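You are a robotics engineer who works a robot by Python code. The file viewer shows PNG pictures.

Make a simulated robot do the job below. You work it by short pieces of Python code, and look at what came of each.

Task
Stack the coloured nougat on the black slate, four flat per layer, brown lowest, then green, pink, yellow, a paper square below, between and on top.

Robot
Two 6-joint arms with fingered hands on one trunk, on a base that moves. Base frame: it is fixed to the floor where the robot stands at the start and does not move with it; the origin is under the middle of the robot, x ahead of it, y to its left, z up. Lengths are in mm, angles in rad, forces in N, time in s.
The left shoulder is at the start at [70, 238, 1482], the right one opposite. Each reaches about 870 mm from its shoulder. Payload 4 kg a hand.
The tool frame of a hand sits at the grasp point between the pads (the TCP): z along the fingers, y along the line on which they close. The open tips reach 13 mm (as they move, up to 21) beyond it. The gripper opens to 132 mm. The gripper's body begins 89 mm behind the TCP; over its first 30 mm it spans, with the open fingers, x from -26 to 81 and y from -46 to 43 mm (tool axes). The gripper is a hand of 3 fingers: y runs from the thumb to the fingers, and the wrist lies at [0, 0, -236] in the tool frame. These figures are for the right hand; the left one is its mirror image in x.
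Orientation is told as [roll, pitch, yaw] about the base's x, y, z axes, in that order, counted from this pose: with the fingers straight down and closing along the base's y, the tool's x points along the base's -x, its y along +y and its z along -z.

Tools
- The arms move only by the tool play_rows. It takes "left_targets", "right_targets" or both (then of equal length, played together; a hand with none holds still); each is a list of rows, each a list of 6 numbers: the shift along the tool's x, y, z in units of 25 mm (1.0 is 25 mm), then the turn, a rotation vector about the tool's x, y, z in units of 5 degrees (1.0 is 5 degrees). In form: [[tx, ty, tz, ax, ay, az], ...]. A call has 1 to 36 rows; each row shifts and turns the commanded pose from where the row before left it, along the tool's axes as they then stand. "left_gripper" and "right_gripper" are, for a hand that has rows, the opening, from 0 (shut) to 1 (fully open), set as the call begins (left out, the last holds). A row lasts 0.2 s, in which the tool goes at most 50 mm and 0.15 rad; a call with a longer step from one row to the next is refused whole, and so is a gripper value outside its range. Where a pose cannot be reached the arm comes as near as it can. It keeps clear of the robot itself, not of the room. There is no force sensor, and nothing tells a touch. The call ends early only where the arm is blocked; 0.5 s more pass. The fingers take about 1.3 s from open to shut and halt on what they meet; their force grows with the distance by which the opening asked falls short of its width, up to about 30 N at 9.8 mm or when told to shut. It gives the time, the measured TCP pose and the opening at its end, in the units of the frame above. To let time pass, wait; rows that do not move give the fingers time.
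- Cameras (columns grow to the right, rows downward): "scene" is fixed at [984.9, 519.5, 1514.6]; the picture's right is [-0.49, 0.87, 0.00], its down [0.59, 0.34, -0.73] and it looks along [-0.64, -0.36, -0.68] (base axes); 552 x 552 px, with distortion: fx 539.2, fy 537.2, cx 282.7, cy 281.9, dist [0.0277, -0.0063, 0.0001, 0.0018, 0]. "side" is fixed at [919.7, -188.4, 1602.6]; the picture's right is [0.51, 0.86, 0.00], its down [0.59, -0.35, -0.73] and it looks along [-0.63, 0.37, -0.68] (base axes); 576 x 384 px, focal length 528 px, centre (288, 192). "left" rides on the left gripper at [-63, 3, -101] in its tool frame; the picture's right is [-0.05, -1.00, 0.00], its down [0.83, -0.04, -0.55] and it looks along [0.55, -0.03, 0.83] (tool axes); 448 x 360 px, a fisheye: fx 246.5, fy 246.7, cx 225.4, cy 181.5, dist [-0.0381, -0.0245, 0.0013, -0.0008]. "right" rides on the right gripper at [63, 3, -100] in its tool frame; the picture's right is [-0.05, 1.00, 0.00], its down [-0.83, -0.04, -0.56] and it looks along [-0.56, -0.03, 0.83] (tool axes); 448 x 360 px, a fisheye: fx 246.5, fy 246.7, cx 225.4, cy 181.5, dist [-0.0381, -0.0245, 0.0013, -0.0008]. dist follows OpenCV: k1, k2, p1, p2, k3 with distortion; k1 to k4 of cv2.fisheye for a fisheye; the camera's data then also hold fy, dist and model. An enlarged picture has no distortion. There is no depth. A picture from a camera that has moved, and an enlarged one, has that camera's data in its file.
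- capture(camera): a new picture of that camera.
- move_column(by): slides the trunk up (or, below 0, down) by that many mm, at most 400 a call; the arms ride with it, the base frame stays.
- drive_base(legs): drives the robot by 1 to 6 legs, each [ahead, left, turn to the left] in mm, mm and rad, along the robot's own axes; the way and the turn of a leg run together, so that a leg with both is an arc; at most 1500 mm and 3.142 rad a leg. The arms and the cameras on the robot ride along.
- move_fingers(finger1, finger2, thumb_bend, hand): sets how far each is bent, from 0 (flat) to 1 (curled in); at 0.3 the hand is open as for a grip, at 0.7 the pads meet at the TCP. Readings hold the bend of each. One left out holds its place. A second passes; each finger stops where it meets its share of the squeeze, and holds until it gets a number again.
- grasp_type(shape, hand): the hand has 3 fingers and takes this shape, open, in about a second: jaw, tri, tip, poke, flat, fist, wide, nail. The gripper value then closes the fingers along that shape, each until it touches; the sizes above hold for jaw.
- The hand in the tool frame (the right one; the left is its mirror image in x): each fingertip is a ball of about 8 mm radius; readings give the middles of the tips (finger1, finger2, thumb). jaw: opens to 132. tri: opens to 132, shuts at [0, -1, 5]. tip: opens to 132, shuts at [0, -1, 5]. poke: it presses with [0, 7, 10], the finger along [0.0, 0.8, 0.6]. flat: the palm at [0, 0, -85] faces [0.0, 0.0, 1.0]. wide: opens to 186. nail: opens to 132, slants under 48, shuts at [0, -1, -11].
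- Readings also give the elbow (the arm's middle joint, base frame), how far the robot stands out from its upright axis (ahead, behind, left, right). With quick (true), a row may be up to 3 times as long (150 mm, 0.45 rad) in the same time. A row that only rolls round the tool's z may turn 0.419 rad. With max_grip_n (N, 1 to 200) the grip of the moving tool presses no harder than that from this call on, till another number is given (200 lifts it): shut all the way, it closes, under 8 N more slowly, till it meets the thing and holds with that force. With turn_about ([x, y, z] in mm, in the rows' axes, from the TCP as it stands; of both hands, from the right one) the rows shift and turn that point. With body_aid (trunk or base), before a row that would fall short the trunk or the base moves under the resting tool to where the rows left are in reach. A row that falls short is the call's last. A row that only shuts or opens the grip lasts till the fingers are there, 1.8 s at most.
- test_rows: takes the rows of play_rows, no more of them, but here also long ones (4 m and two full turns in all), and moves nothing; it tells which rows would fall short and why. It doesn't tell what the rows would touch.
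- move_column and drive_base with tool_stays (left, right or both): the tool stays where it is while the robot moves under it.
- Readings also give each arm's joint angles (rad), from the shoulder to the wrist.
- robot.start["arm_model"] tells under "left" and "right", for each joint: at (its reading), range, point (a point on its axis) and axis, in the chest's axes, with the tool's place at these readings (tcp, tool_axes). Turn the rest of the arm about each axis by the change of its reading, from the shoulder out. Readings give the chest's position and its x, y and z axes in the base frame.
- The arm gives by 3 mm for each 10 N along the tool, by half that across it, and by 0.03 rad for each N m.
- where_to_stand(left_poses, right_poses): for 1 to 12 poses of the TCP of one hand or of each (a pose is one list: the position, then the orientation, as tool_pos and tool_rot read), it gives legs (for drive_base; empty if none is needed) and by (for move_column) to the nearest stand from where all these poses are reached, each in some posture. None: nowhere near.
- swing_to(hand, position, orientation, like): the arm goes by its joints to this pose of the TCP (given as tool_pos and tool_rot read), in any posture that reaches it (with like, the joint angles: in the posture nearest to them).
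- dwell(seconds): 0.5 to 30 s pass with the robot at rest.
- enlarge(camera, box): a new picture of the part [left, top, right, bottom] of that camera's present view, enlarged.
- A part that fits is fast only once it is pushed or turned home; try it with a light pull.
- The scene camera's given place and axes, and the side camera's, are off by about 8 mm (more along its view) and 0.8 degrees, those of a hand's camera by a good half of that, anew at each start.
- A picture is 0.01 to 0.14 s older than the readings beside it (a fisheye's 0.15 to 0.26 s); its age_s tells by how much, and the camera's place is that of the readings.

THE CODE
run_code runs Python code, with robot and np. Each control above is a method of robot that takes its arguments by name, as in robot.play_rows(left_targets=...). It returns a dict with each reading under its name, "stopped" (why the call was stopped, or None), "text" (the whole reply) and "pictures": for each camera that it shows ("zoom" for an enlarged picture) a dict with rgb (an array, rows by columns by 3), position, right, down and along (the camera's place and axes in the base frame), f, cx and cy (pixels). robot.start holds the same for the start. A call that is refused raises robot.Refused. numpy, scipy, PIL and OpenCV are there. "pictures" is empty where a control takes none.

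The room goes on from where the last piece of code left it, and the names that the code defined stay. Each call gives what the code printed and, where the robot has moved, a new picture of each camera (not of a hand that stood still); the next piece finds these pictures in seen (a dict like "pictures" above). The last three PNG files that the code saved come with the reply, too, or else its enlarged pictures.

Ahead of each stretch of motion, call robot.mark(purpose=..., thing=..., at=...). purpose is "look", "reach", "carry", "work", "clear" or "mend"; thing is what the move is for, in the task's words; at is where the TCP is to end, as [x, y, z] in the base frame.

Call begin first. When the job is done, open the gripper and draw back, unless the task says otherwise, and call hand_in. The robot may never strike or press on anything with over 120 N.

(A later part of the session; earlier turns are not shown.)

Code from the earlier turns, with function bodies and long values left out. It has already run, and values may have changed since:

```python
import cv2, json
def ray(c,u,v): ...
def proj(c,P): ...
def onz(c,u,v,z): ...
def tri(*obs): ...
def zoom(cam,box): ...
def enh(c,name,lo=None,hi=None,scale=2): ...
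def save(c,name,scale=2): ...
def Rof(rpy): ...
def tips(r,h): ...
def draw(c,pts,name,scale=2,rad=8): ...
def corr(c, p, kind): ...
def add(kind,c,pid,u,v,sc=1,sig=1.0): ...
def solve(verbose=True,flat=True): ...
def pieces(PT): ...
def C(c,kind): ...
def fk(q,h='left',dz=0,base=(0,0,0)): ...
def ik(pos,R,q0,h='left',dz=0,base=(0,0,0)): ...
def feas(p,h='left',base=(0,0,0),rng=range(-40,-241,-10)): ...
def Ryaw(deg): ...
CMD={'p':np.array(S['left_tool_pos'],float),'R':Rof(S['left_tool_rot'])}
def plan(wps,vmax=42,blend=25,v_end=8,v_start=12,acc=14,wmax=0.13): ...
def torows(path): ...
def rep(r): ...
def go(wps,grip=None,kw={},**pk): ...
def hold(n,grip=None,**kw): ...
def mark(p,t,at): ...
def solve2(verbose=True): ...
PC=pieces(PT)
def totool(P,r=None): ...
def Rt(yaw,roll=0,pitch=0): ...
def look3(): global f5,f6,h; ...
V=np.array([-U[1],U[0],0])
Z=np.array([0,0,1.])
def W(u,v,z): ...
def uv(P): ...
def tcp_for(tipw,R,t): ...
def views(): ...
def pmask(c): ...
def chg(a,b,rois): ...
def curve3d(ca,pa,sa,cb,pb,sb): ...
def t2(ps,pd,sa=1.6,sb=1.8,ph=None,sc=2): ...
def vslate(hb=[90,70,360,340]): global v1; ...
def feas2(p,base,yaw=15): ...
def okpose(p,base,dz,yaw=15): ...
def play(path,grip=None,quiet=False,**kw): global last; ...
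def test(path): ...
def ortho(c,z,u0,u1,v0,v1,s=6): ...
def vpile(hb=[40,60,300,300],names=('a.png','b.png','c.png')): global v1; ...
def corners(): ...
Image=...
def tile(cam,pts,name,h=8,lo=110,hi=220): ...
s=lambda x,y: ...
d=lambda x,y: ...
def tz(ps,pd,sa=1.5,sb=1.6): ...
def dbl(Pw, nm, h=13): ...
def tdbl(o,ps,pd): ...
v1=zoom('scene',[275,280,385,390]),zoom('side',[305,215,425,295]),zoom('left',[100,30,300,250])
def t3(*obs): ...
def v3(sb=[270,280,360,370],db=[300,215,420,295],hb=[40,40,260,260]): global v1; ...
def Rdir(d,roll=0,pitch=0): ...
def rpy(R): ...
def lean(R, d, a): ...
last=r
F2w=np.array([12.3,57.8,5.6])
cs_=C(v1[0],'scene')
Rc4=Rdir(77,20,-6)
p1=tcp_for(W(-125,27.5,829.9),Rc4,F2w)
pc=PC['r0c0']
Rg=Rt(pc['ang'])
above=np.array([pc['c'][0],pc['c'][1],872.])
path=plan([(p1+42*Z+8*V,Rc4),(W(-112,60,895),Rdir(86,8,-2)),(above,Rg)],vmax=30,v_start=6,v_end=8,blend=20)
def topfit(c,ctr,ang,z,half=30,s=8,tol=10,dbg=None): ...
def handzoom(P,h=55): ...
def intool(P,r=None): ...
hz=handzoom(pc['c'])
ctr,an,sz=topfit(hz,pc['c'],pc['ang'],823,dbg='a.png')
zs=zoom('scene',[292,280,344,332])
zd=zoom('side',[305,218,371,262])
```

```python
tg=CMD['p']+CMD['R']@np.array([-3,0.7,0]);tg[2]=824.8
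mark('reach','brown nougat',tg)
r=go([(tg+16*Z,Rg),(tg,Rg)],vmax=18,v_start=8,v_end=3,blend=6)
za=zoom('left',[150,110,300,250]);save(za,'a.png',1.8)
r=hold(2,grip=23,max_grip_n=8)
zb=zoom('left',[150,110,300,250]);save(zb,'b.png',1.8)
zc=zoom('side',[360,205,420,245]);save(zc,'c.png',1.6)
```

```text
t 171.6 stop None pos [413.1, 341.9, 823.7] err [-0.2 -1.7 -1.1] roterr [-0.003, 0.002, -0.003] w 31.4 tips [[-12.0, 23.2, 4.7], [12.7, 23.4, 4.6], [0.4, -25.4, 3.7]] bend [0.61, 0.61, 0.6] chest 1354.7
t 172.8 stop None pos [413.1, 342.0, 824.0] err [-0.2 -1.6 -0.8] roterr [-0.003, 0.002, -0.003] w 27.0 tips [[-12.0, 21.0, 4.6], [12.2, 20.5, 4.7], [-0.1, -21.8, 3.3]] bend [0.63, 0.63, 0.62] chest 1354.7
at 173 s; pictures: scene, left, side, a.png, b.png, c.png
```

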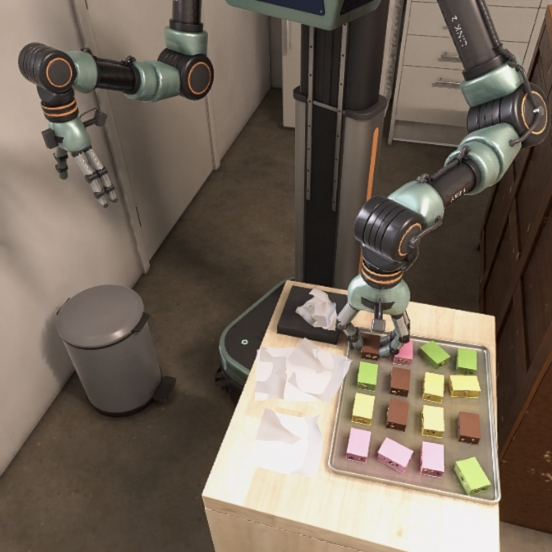

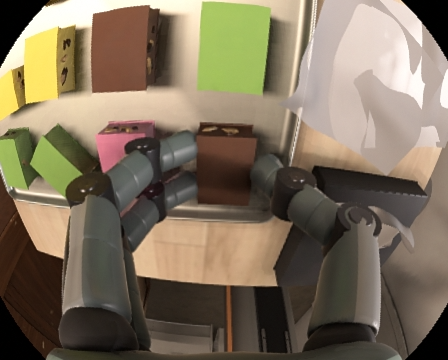

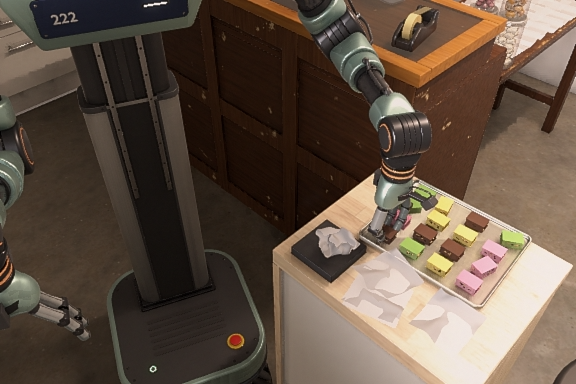

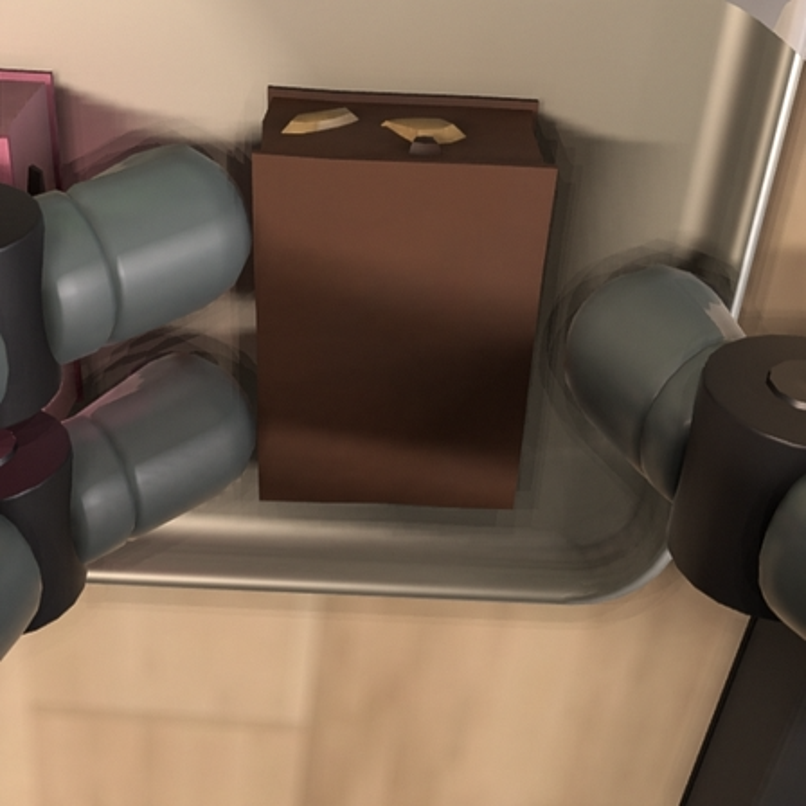

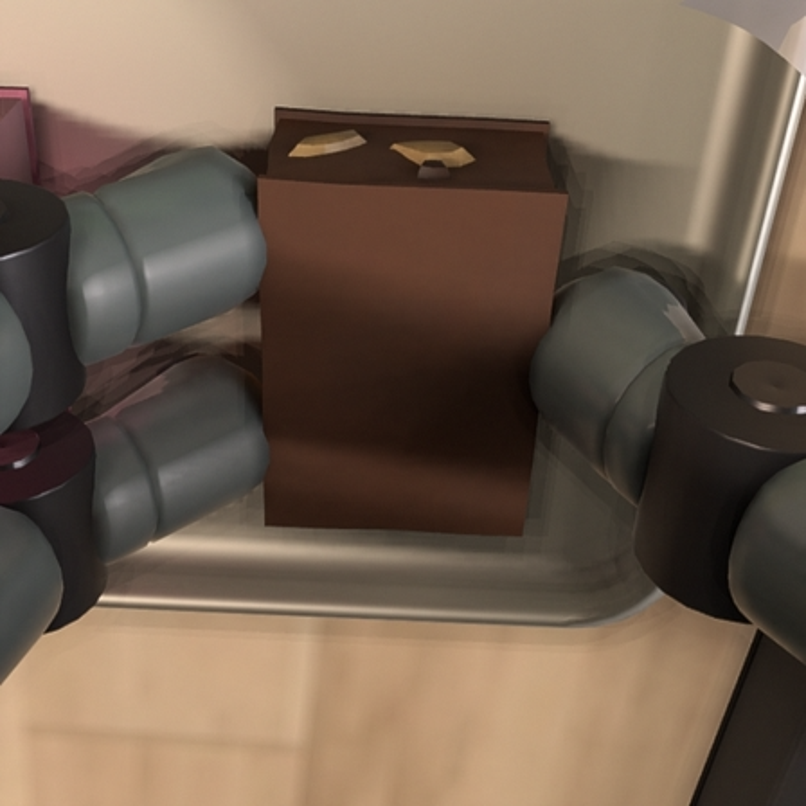

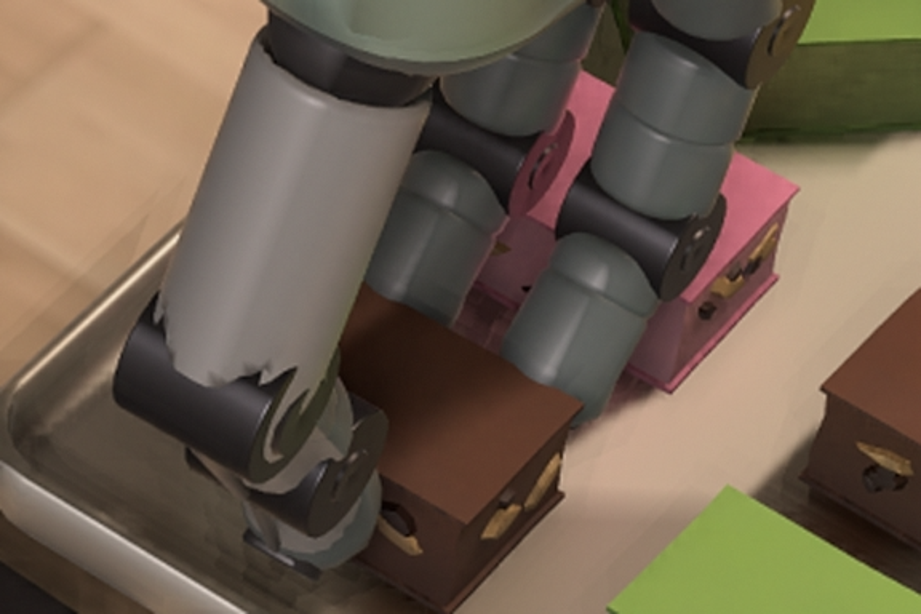

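```python
def ts(ps,pd): return t3((zs,'scene',ps,1.6),(zd,'side',pd,1.7))
print('tab');ts((735,857),(816,382));ts((506,795),(697,465))
print('apex left');ts((735,385),(542,136));print('roof corner');ts((288,231),(291,272));ts((440,132),(190,166))
print('right wall');ts((411,687),(689,425));ts((360,780),(648,537));ts((54,543),(332,587));ts((230,452),(490,465));ts((170,610),(540,535))
cs_,cd_=C(zs,'scene'),C(zd,'side')
print('wall top');curve3d(cs_,[(411,687),(355,640),(315,575),(280,505),(255,462),(225,452),(160,468)],1.6,cd_,[(689,425),(660,392),(633,362),(590,368),(545,390),(515,425),(490,465),(440,510),(400,540)],1.7)
print('left rim');curve3d(cs_,[(742,760),(757,630),(748,550),(738,480),(738,400)],1.6,cd_,[(816,382),(775,340),(735,295),(695,230),(640,190),(590,160),(542,136)],1.7)
print('roof edge');curve3d(cs_,[(670,377),(590,373),(520,355),(440,305),(375,260)],1.6,cd_,[(525,170),(505,200),(470,218),(420,230),(380,238),(330,255),(291,272)],1.7)
print('ridge');curve3d(cs_,[(520,355),(450,367),(405,385),(388,415),(375,460),(335,485),(285,507)],1.6,cd_,[(395,235),(385,270),(360,300),(353,325),(372,355),(410,368),(435,380),(455,420),(475,440)],1.7)
print('floor');[print(uv(onz(cs_,x/1.6,y/1.6,823))) for x,y in ((400,597),(560,615),(592,780),(360,635))];
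```

```text
tab
[-115.7, 48.2, 821.4] [0. 0.]
[-116.6, 24.9, 823.3] [0.2 0.2]
apex left
[-156.8, 38.7, 845.1] [0.1 0.1]
roof corner
[-159.4, -8.2, 853.2] [0.1 0.1]
[-185.6, 1.9, 845.4] [0.1 0.1]
right wall
[-112.3, 15.9, 841.6] [0.6 0.6]
[-113.2, 10.5, 824.6] [0.3 0.3]
[-134.6, -26.4, 827.7] [0. 0.]
[-126.9, -8.4, 848.4] [3.8 3.8]
[-115.5, -9.9, 840.9] [0.6 0.6]
wall top
(411, 687) [446.2 504.4] [-144.5    9.2  805.6] 0.0
(355, 640) [689. 425.] [-109.    10.5  849.5] 0.0
(315, 575) [668.1 401.2] [-109.6    6.3  857. ] 0.0
(280, 505) [643.7 373.8] [-111.     2.3  864.3] 0.0
(255, 462) [600.5 366.5] [-115.1   -1.2  865.2] 0.0
(225, 452) [632.7 362. ] [-109.3   -2.8  872. ] 0.0
(160, 468) [660.3 392.3] [-101.5   -7.3  876.4] 0.0
left rim
(742, 760) [764.4 328.1] [-124.    47.   826.5] 0.0
(757, 630) [706.6 248.9] [-133.9   46.1  834.9] 0.0
(748, 550) [666.9 209.5] [-139.4   43.8  840.2] 0.0
(738, 480) [619.3 177.6] [-145.7   41.4  843.3] 0.0
(738, 400) [551.6 140.8] [-155.6   39.3  844.4] 0.0
roof edge
(670, 377) [525. 170.] [-154.5   32.2  846.2] 0.7
(590, 373) [511.  191.1] [-150.8   25.   849.5] 0.0
(520, 355) [470.5 217.8] [-151.4   17.7  849.6] 0.0
(440, 305) [483.1 211.3] [-144.3   10.7  861.8] 0.0
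(375, 260) [504.9 200.1] [-137.2    5.5  873.5] 0.0
ridge
(520, 355) [393.9 238.7] [-161.9   15.7  838.9] 0.0
(450, 367) [375.9 280.9] [-159.2    9.1  838.2] 0.0
(405, 385) [354.9 318.2] [-158.6    4.6  835. ] 0.0
(388, 415) [365.1 344.2] [-155.7    3.5  833.1] 0.0
(375, 460) [410.8 368.4] [-148.3    3.8  834.1] 0.0
(335, 485) [441.8 393.6] [-141.     1.3  837. ] 0.0
(285, 507) [460. 425.] [-134.8   -2.4  839. ] 0.0
floor
[-140.5    8.5  823. ]
[-142.1   24.8  823. ]
[-120.8   32.6  823. ]
[-134.3    5.7  823. ]
at 173 s; pictures: none, as the robot has not moved
```

```python
Rp1=Rdir(55)
tg=W(-124,37,840.6)
mark('carry','brown nougat',tg)
p0=CMD['p'].copy()
path=plan([(p0+45*Z,Rg),(W(-118,55,886),Rdir(64)),(W(-123,41,875),Rp1),(W(-123,41,862),Rp1)],vmax=24,v_start=5,v_end=4,blend=[20,10,5])
print(len(path),test(path))
r=play(path);robot.dwell(seconds=0.5)
v3(sb=[280,270,370,360],db=[290,195,395,265],hb=[150,70,340,260])
```

```text
10 every row is in reach
left fingertips at the last pose, as now bent (base frame): [[425.0, 283.0, 857.0], [403.0, 291.0, 856.0], [399.0, 248.0, 858.0]]
t 175.3 stop None pos [406.4, 266.1, 863.1] err [-0.7 -2.3  1.1] roterr [0.0, -0.002, -0.004] w 27.0 tips [[-12.0, 21.0, 4.6], [11.5, 20.5, 5.6], [-0.1, -21.8, 3.3]] bend [0.63, 0.63, 0.62] chest 1354.7
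at 176 s; pictures: scene, left, side, a.png, b.png, c.png
```

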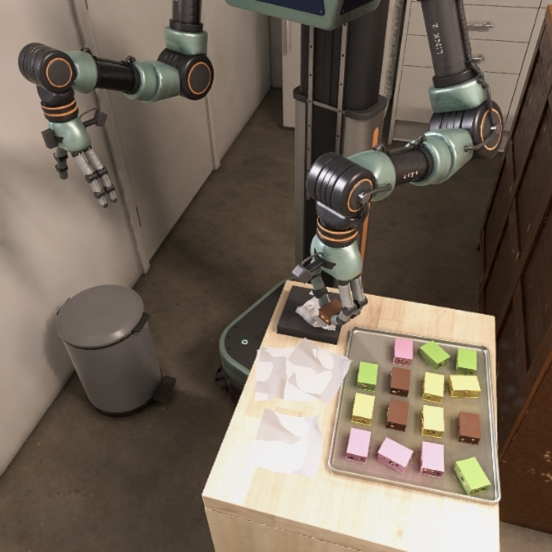

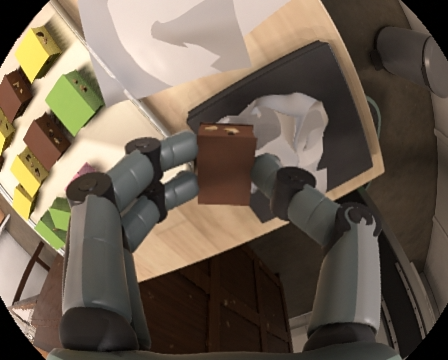

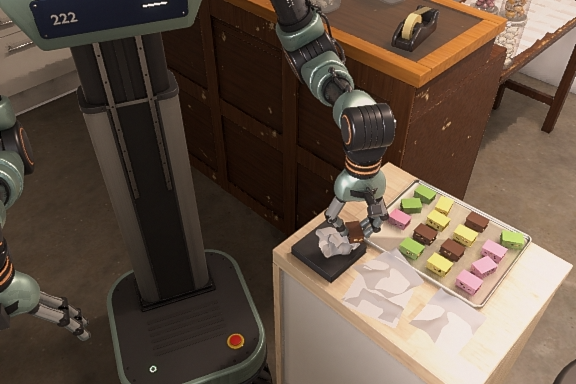

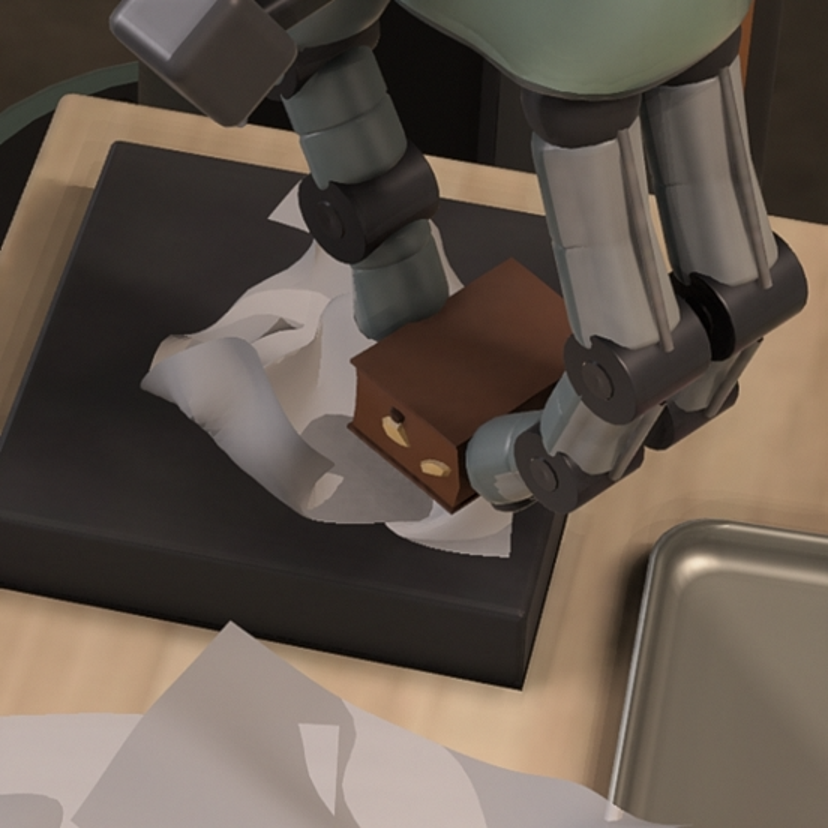

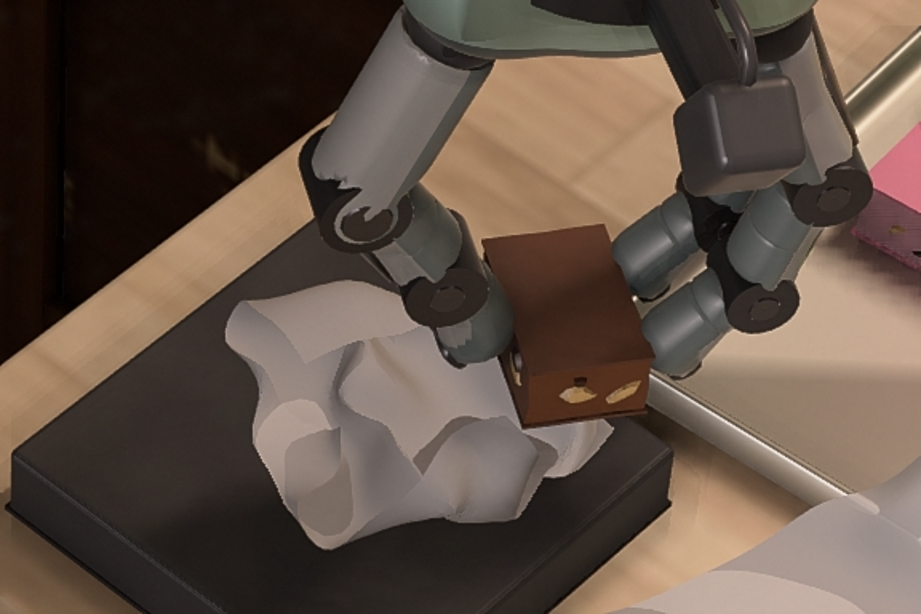

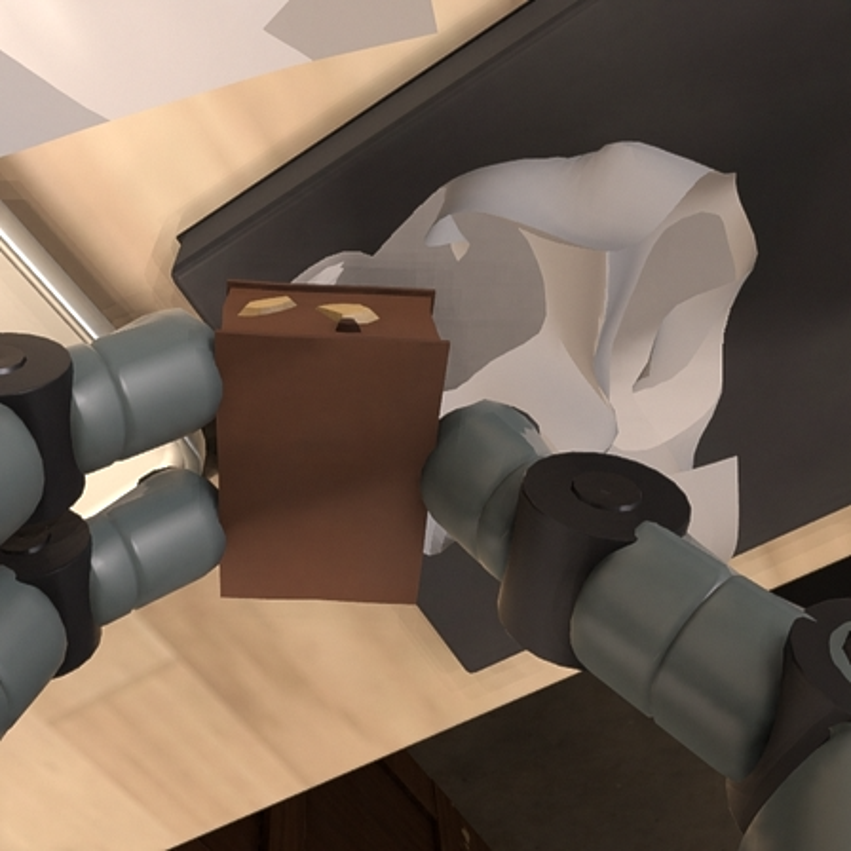

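```python
print(CMD)
v3([280,270,370,360],[290,195,395,265],[150,70,340,260])
```

```text
{'p': array([407.1, 268.4, 862. ]), 'R': array([[-0.9,  0.3,  0. ],
       [ 0.3,  0.9,  0. ],
       [ 0. ,  0. , -1. ]])}
at 176 s; pictures: a.png, b.png, c.png
```

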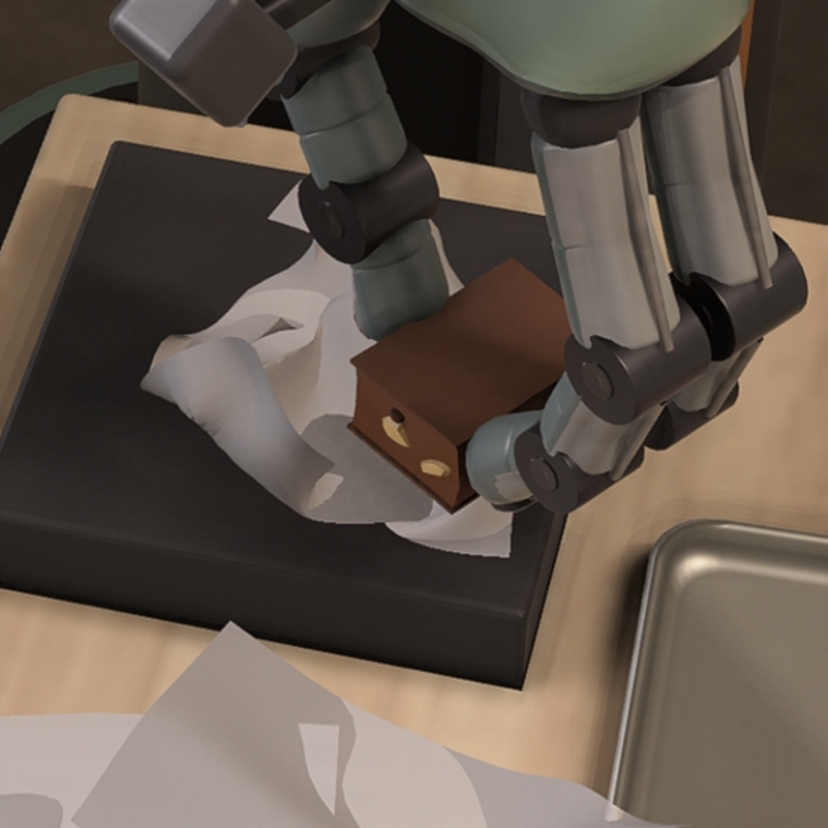

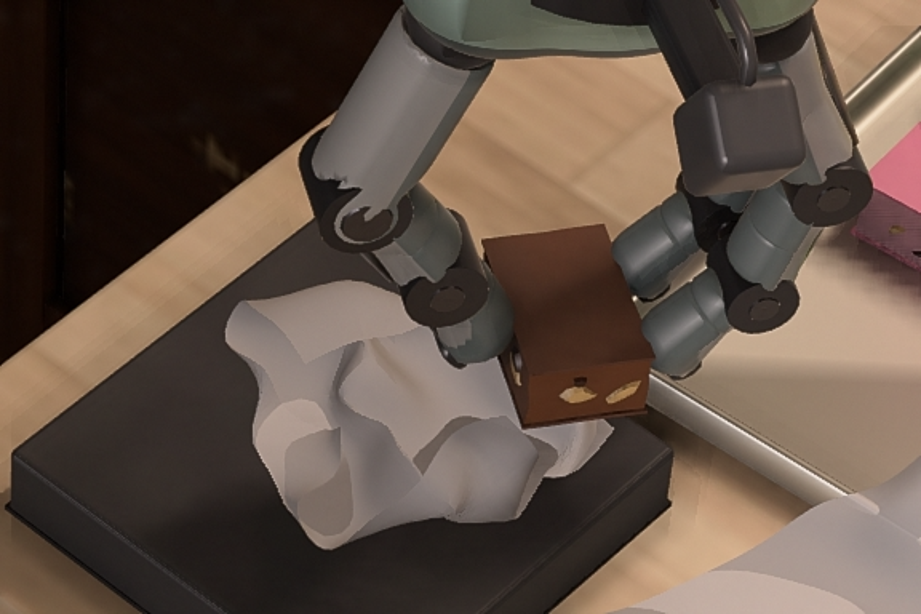

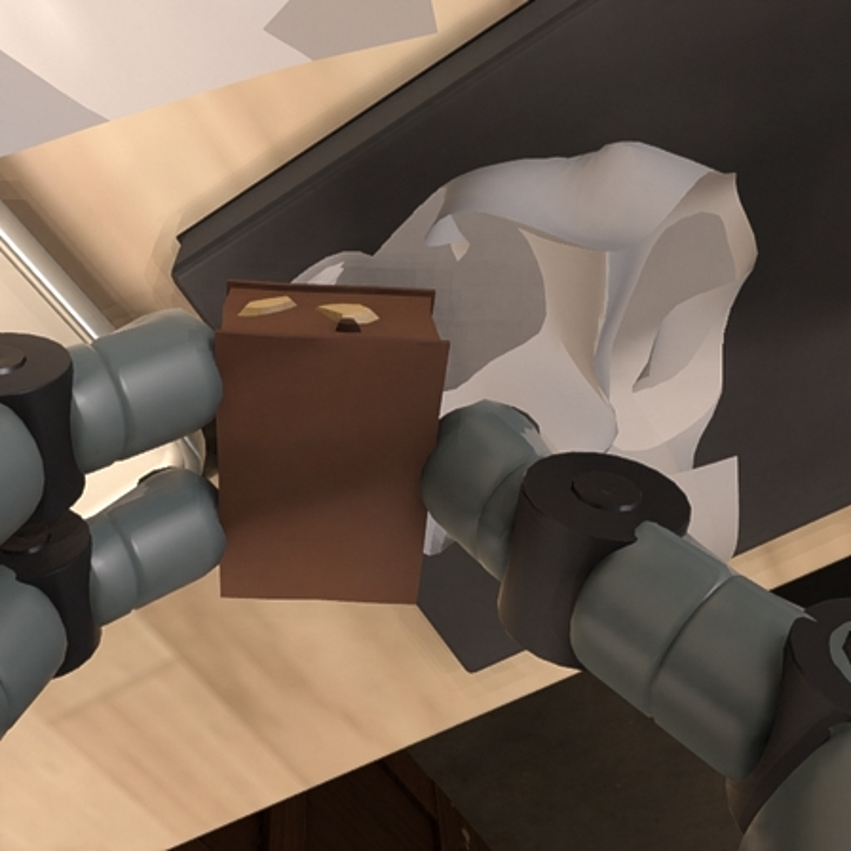

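```python
tg=W(-124,37,840.8)
mark('carry','brown nougat',tg)
go([(W(-123,41,848),Rp1),(tg,Rp1)],vmax=10,v_start=6,v_end=4,blend=4)
robot.dwell(seconds=0.5)
v3([280,270,370,360],[290,195,395,265],[150,70,340,260])
```

```text
t 176.8 stop None pos [407.6, 262.3, 840.7] err [ 0.4 -2.  -0.1] roterr [0.002, -0.001, -0.001] w 27.0 tips [[-12.0, 21.0, 4.6], [11.5, 20.5, 5.6], [-0.1, -21.8, 3.3]] bend [0.63, 0.63, 0.62] chest 1354.6
at 177 s; pictures: scene, left, side, a.png, b.png, c.png
```

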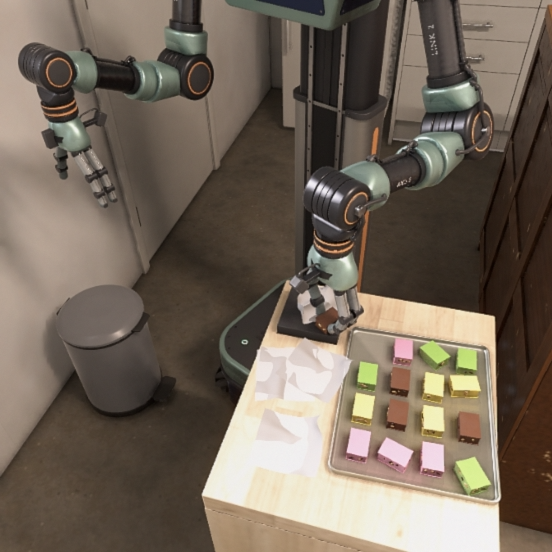

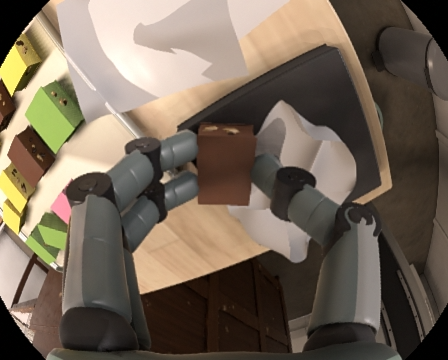

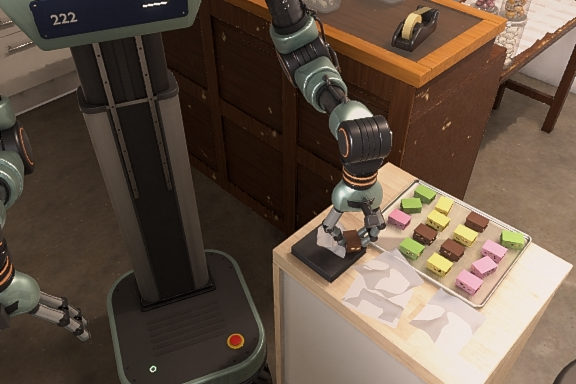

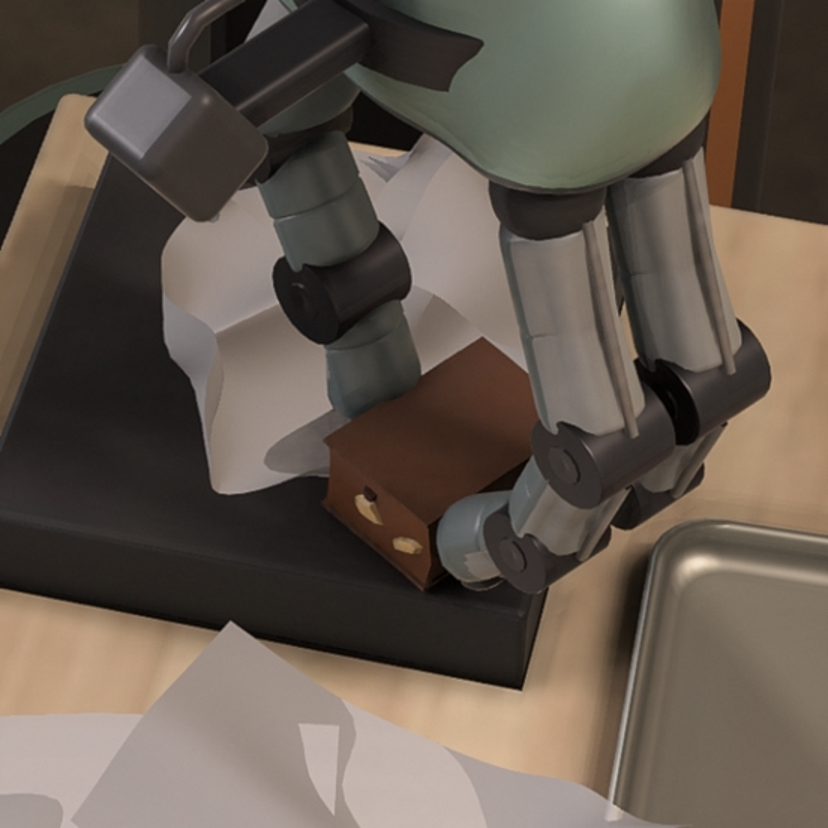

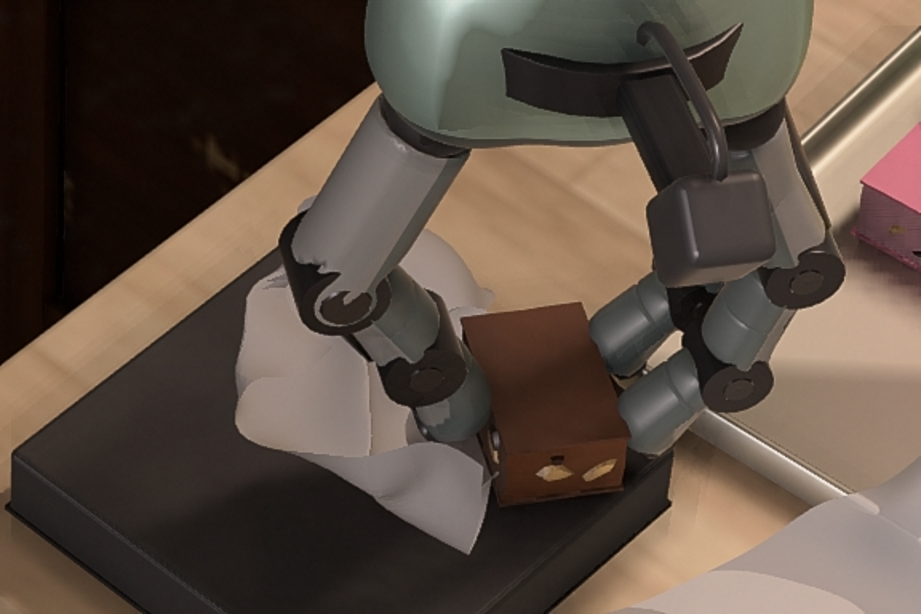

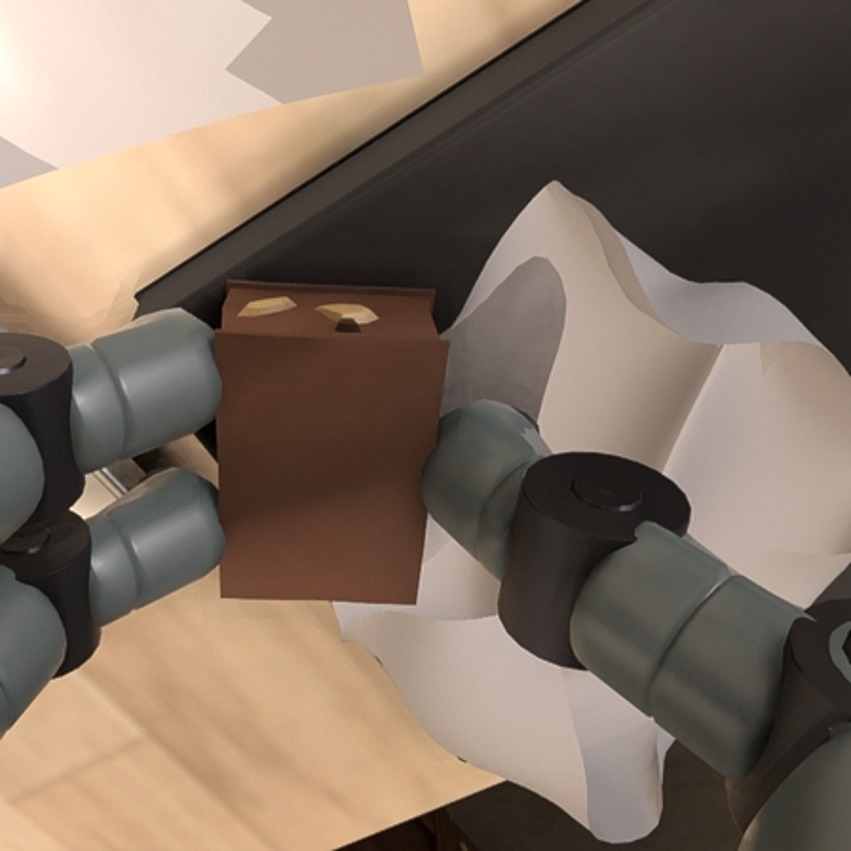

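```python
v3([280,265,360,345],[300,210,380,270],[195,80,385,270])
```

```text
at 177 s; pictures: a.png, b.png, c.png
```

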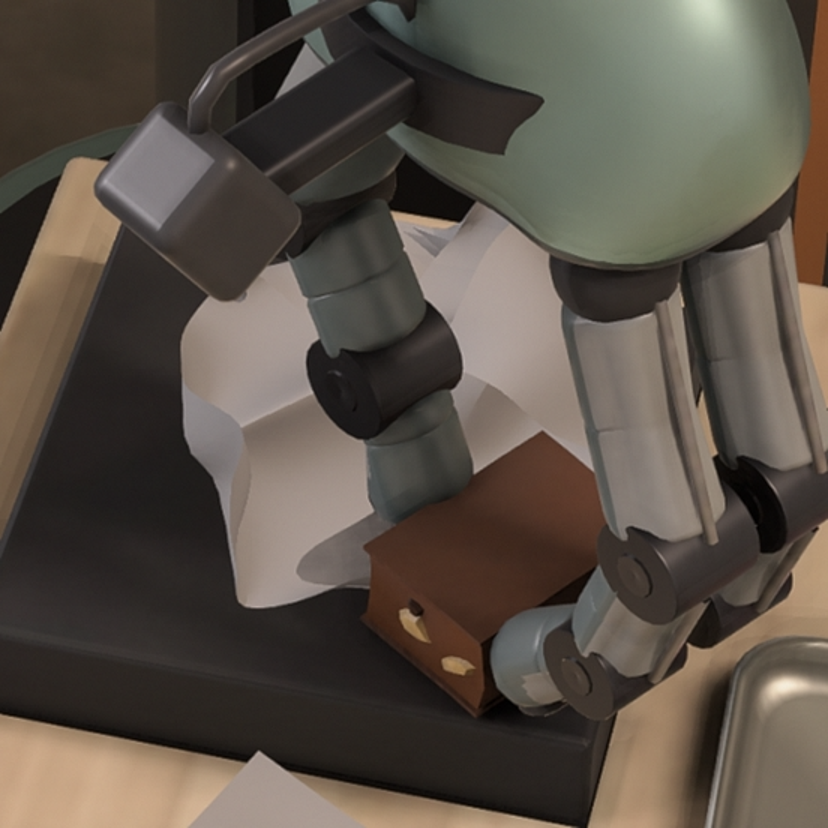

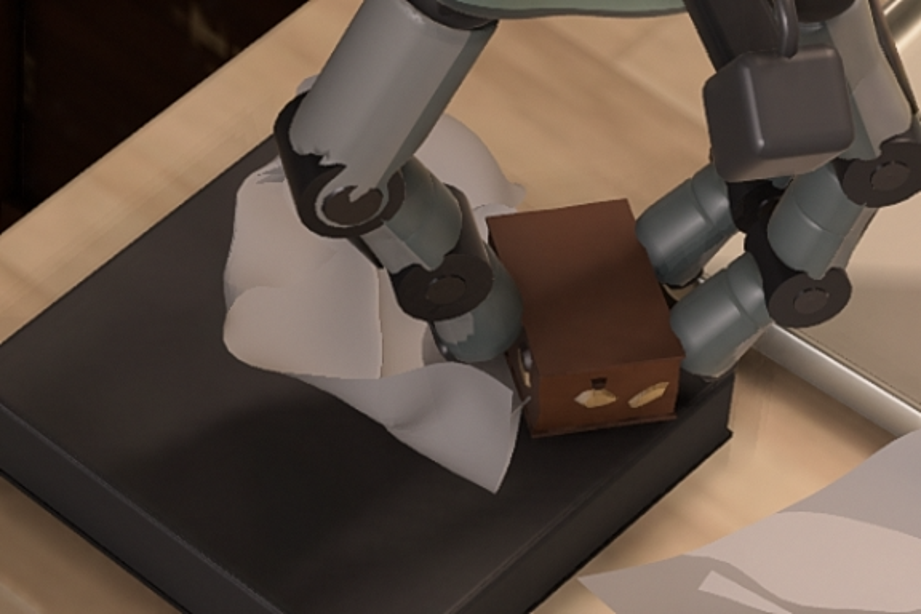

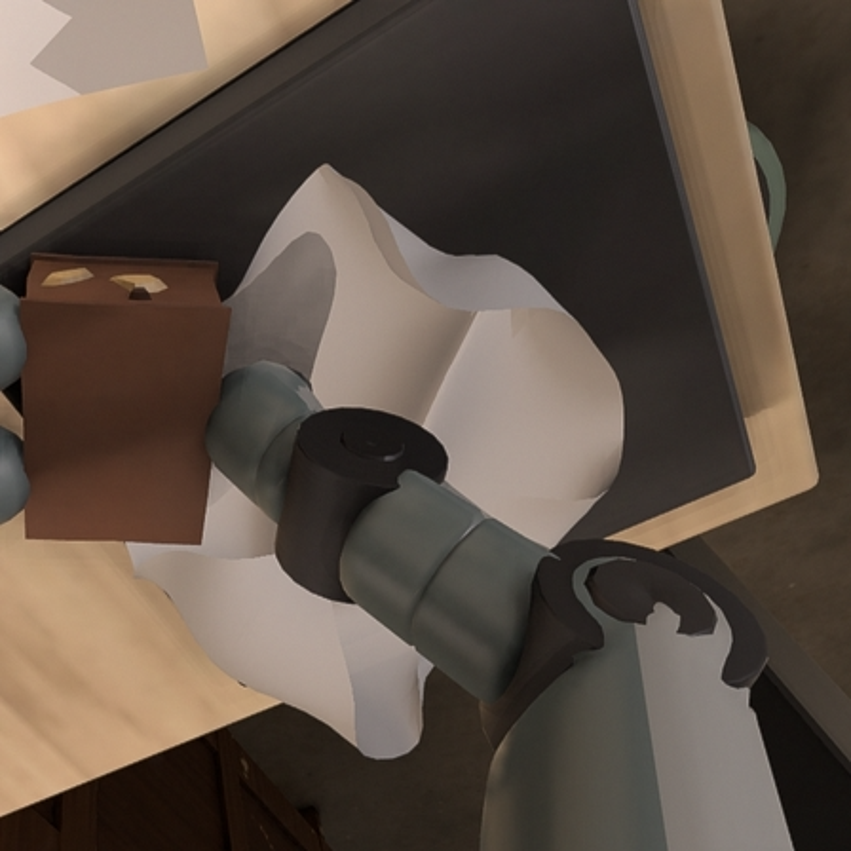

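```python
t2((243,605),(497,490),1.5,1.6,(325,165),1.9)
t2((243,430),(380,377),1.5,1.6,(475,312),1.9)
t2((310,45),(310,77),1.5,1.6,(390,757),1.9)
t2(None,(527,186),1.5,1.6,(240,685),1.9)
t2((185,350),(225,330),1.5,1.6,(622,420),1.9)
t2((420,235),(262,175),1.5,1.6,(600,497),1.9)
ch=C(v1[2],'left')
for p in [(325,165),(230,295),(315,232),(335,270),(310,370),(130,545),(135,575),(205,550),(275,555),(215,480),(250,530)]:
    print(p,uv(onz(ch,p[0]/1.9,p[1]/1.9,821)))
P=np.array(last['left_tool_pos']);print(uv(P))
print([uv(t) for t in tips(last,'left')])
enh(v1[2],'c.png',90,210,1.9)
```

```text
[-111.5   -6.3  828.5] [np.float64(0.4), np.float64(0.6), np.float64(0.6)]
[-134.5  -12.8  844.8] [np.float64(1.0), np.float64(2.1), np.float64(2.5)]
[-163.2    2.7  892.6] [np.float64(15.7), np.float64(5.3), np.float64(19.9)]
[-134.    23.7  878.7] [np.float64(5.3), np.float64(5.3)]
[-160.3  -25.7  842.2] [np.float64(5.4), np.float64(5.5), np.float64(0.3)]
[-171.    -3.6  856.8] [np.float64(12.8), np.float64(7.1), np.float64(17.4)]
(325, 165) [-113.6   -7.1  821. ]
(230, 295) [-123.6   13.4  821. ]
(315, 232) [-121.6   -1.9  821. ]
(335, 270) [-128.5   -1.9  821. ]
(310, 370) [-142.     8.5  821. ]
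(130, 545) [-157.2   52.4  821. ]
(135, 575) [-163.9   55.5  821. ]
(205, 550) [-165.8   41.3  821. ]
(275, 555) [-173.9   30.8  821. ]
(215, 480) [-152.8   32.   821. ]
(250, 530) [-166.1   32.   821. ]
[-124.1   34.9  840.7]
[array([-102.2,   45.3,  836.1]), array([-121.7,   58.3,  835.1]), array([-136.5,   17. ,  837.4])]
at 177 s; pictures: c.png
```

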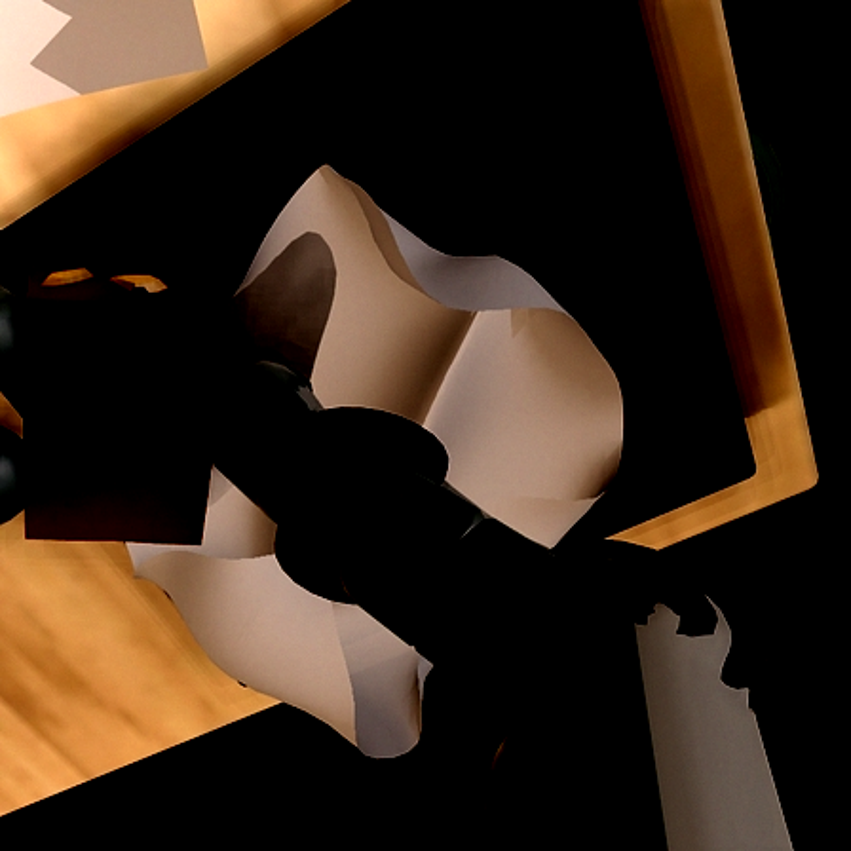

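```python
v3([300,300,345,345],[325,228,370,258],[200,120,300,220])
enh(v1[0],'a.png',10,190,1.5);enh(v1[1],'b.png',10,190,1.6)
```

```text
at 177 s; pictures: c.png, a.png, b.png
```

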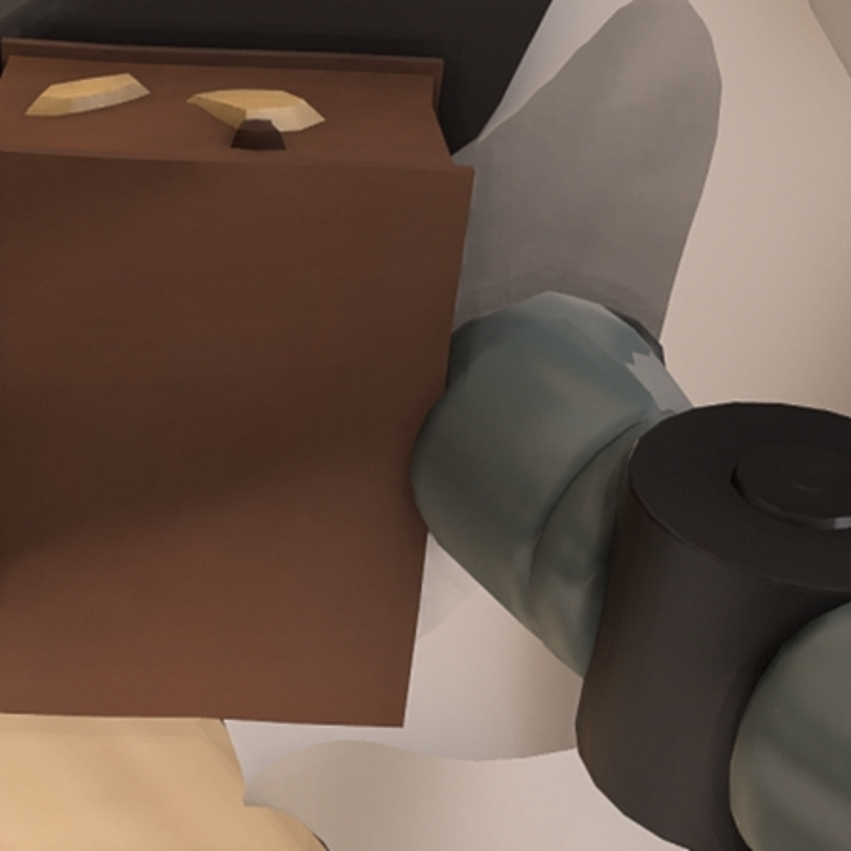

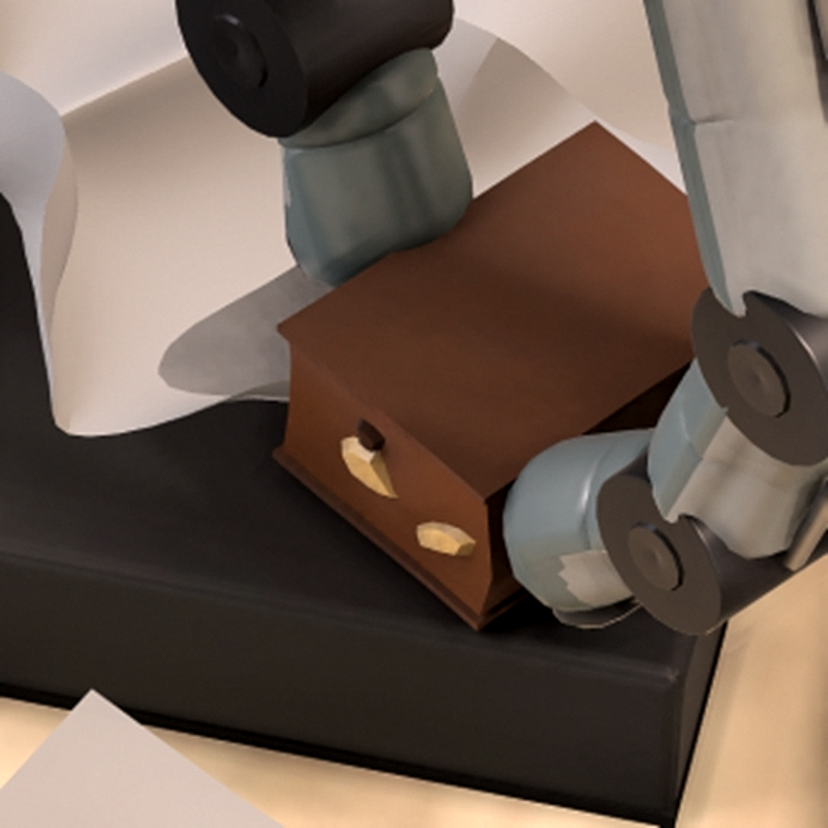

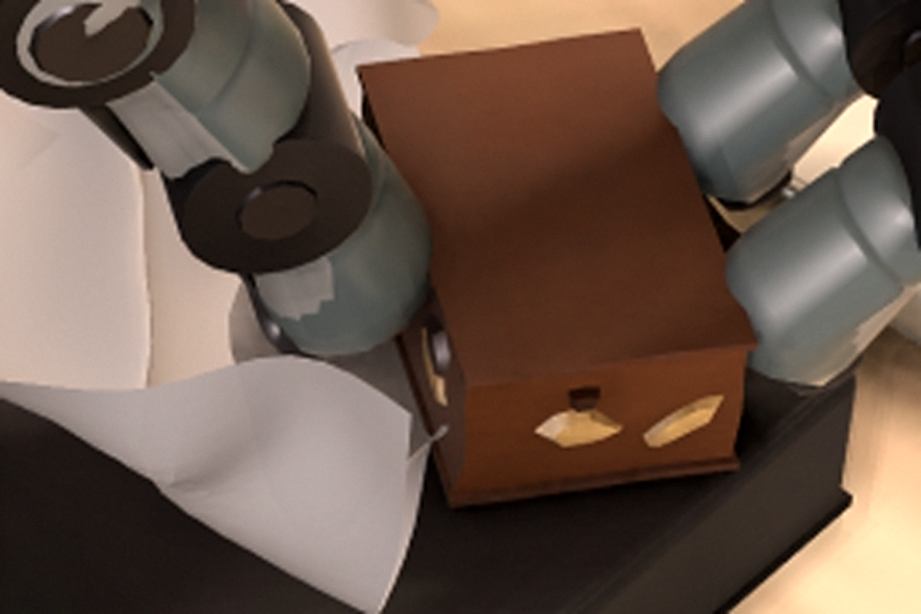

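```python
tg=W(-112,55,905)
mark('clear','brown nougat',tg)
hold(2,grip=33,quiet=True)
go([(W(-123.5,37.5,858),Rp1),(tg,Rp1)],vmax=25,v_start=7,blend=10)
robot.dwell(seconds=0.5)
v3([280,265,360,345],[300,210,380,270],[170,60,330,220])
```

```text
t 179.7 stop None pos [413.2, 283.1, 904.8] err [-1.  -1.7 -0.2] roterr [0.001, -0.003, -0.001] w 33.3 tips [[-12.2, 24.0, 6.4], [12.2, 24.4, 5.3], [0.0, -25.8, 4.2]] bend [0.6, 0.6, 0.6] chest 1354.6
at 181 s; pictures: scene, left, side, a.png, b.png, c.png
```

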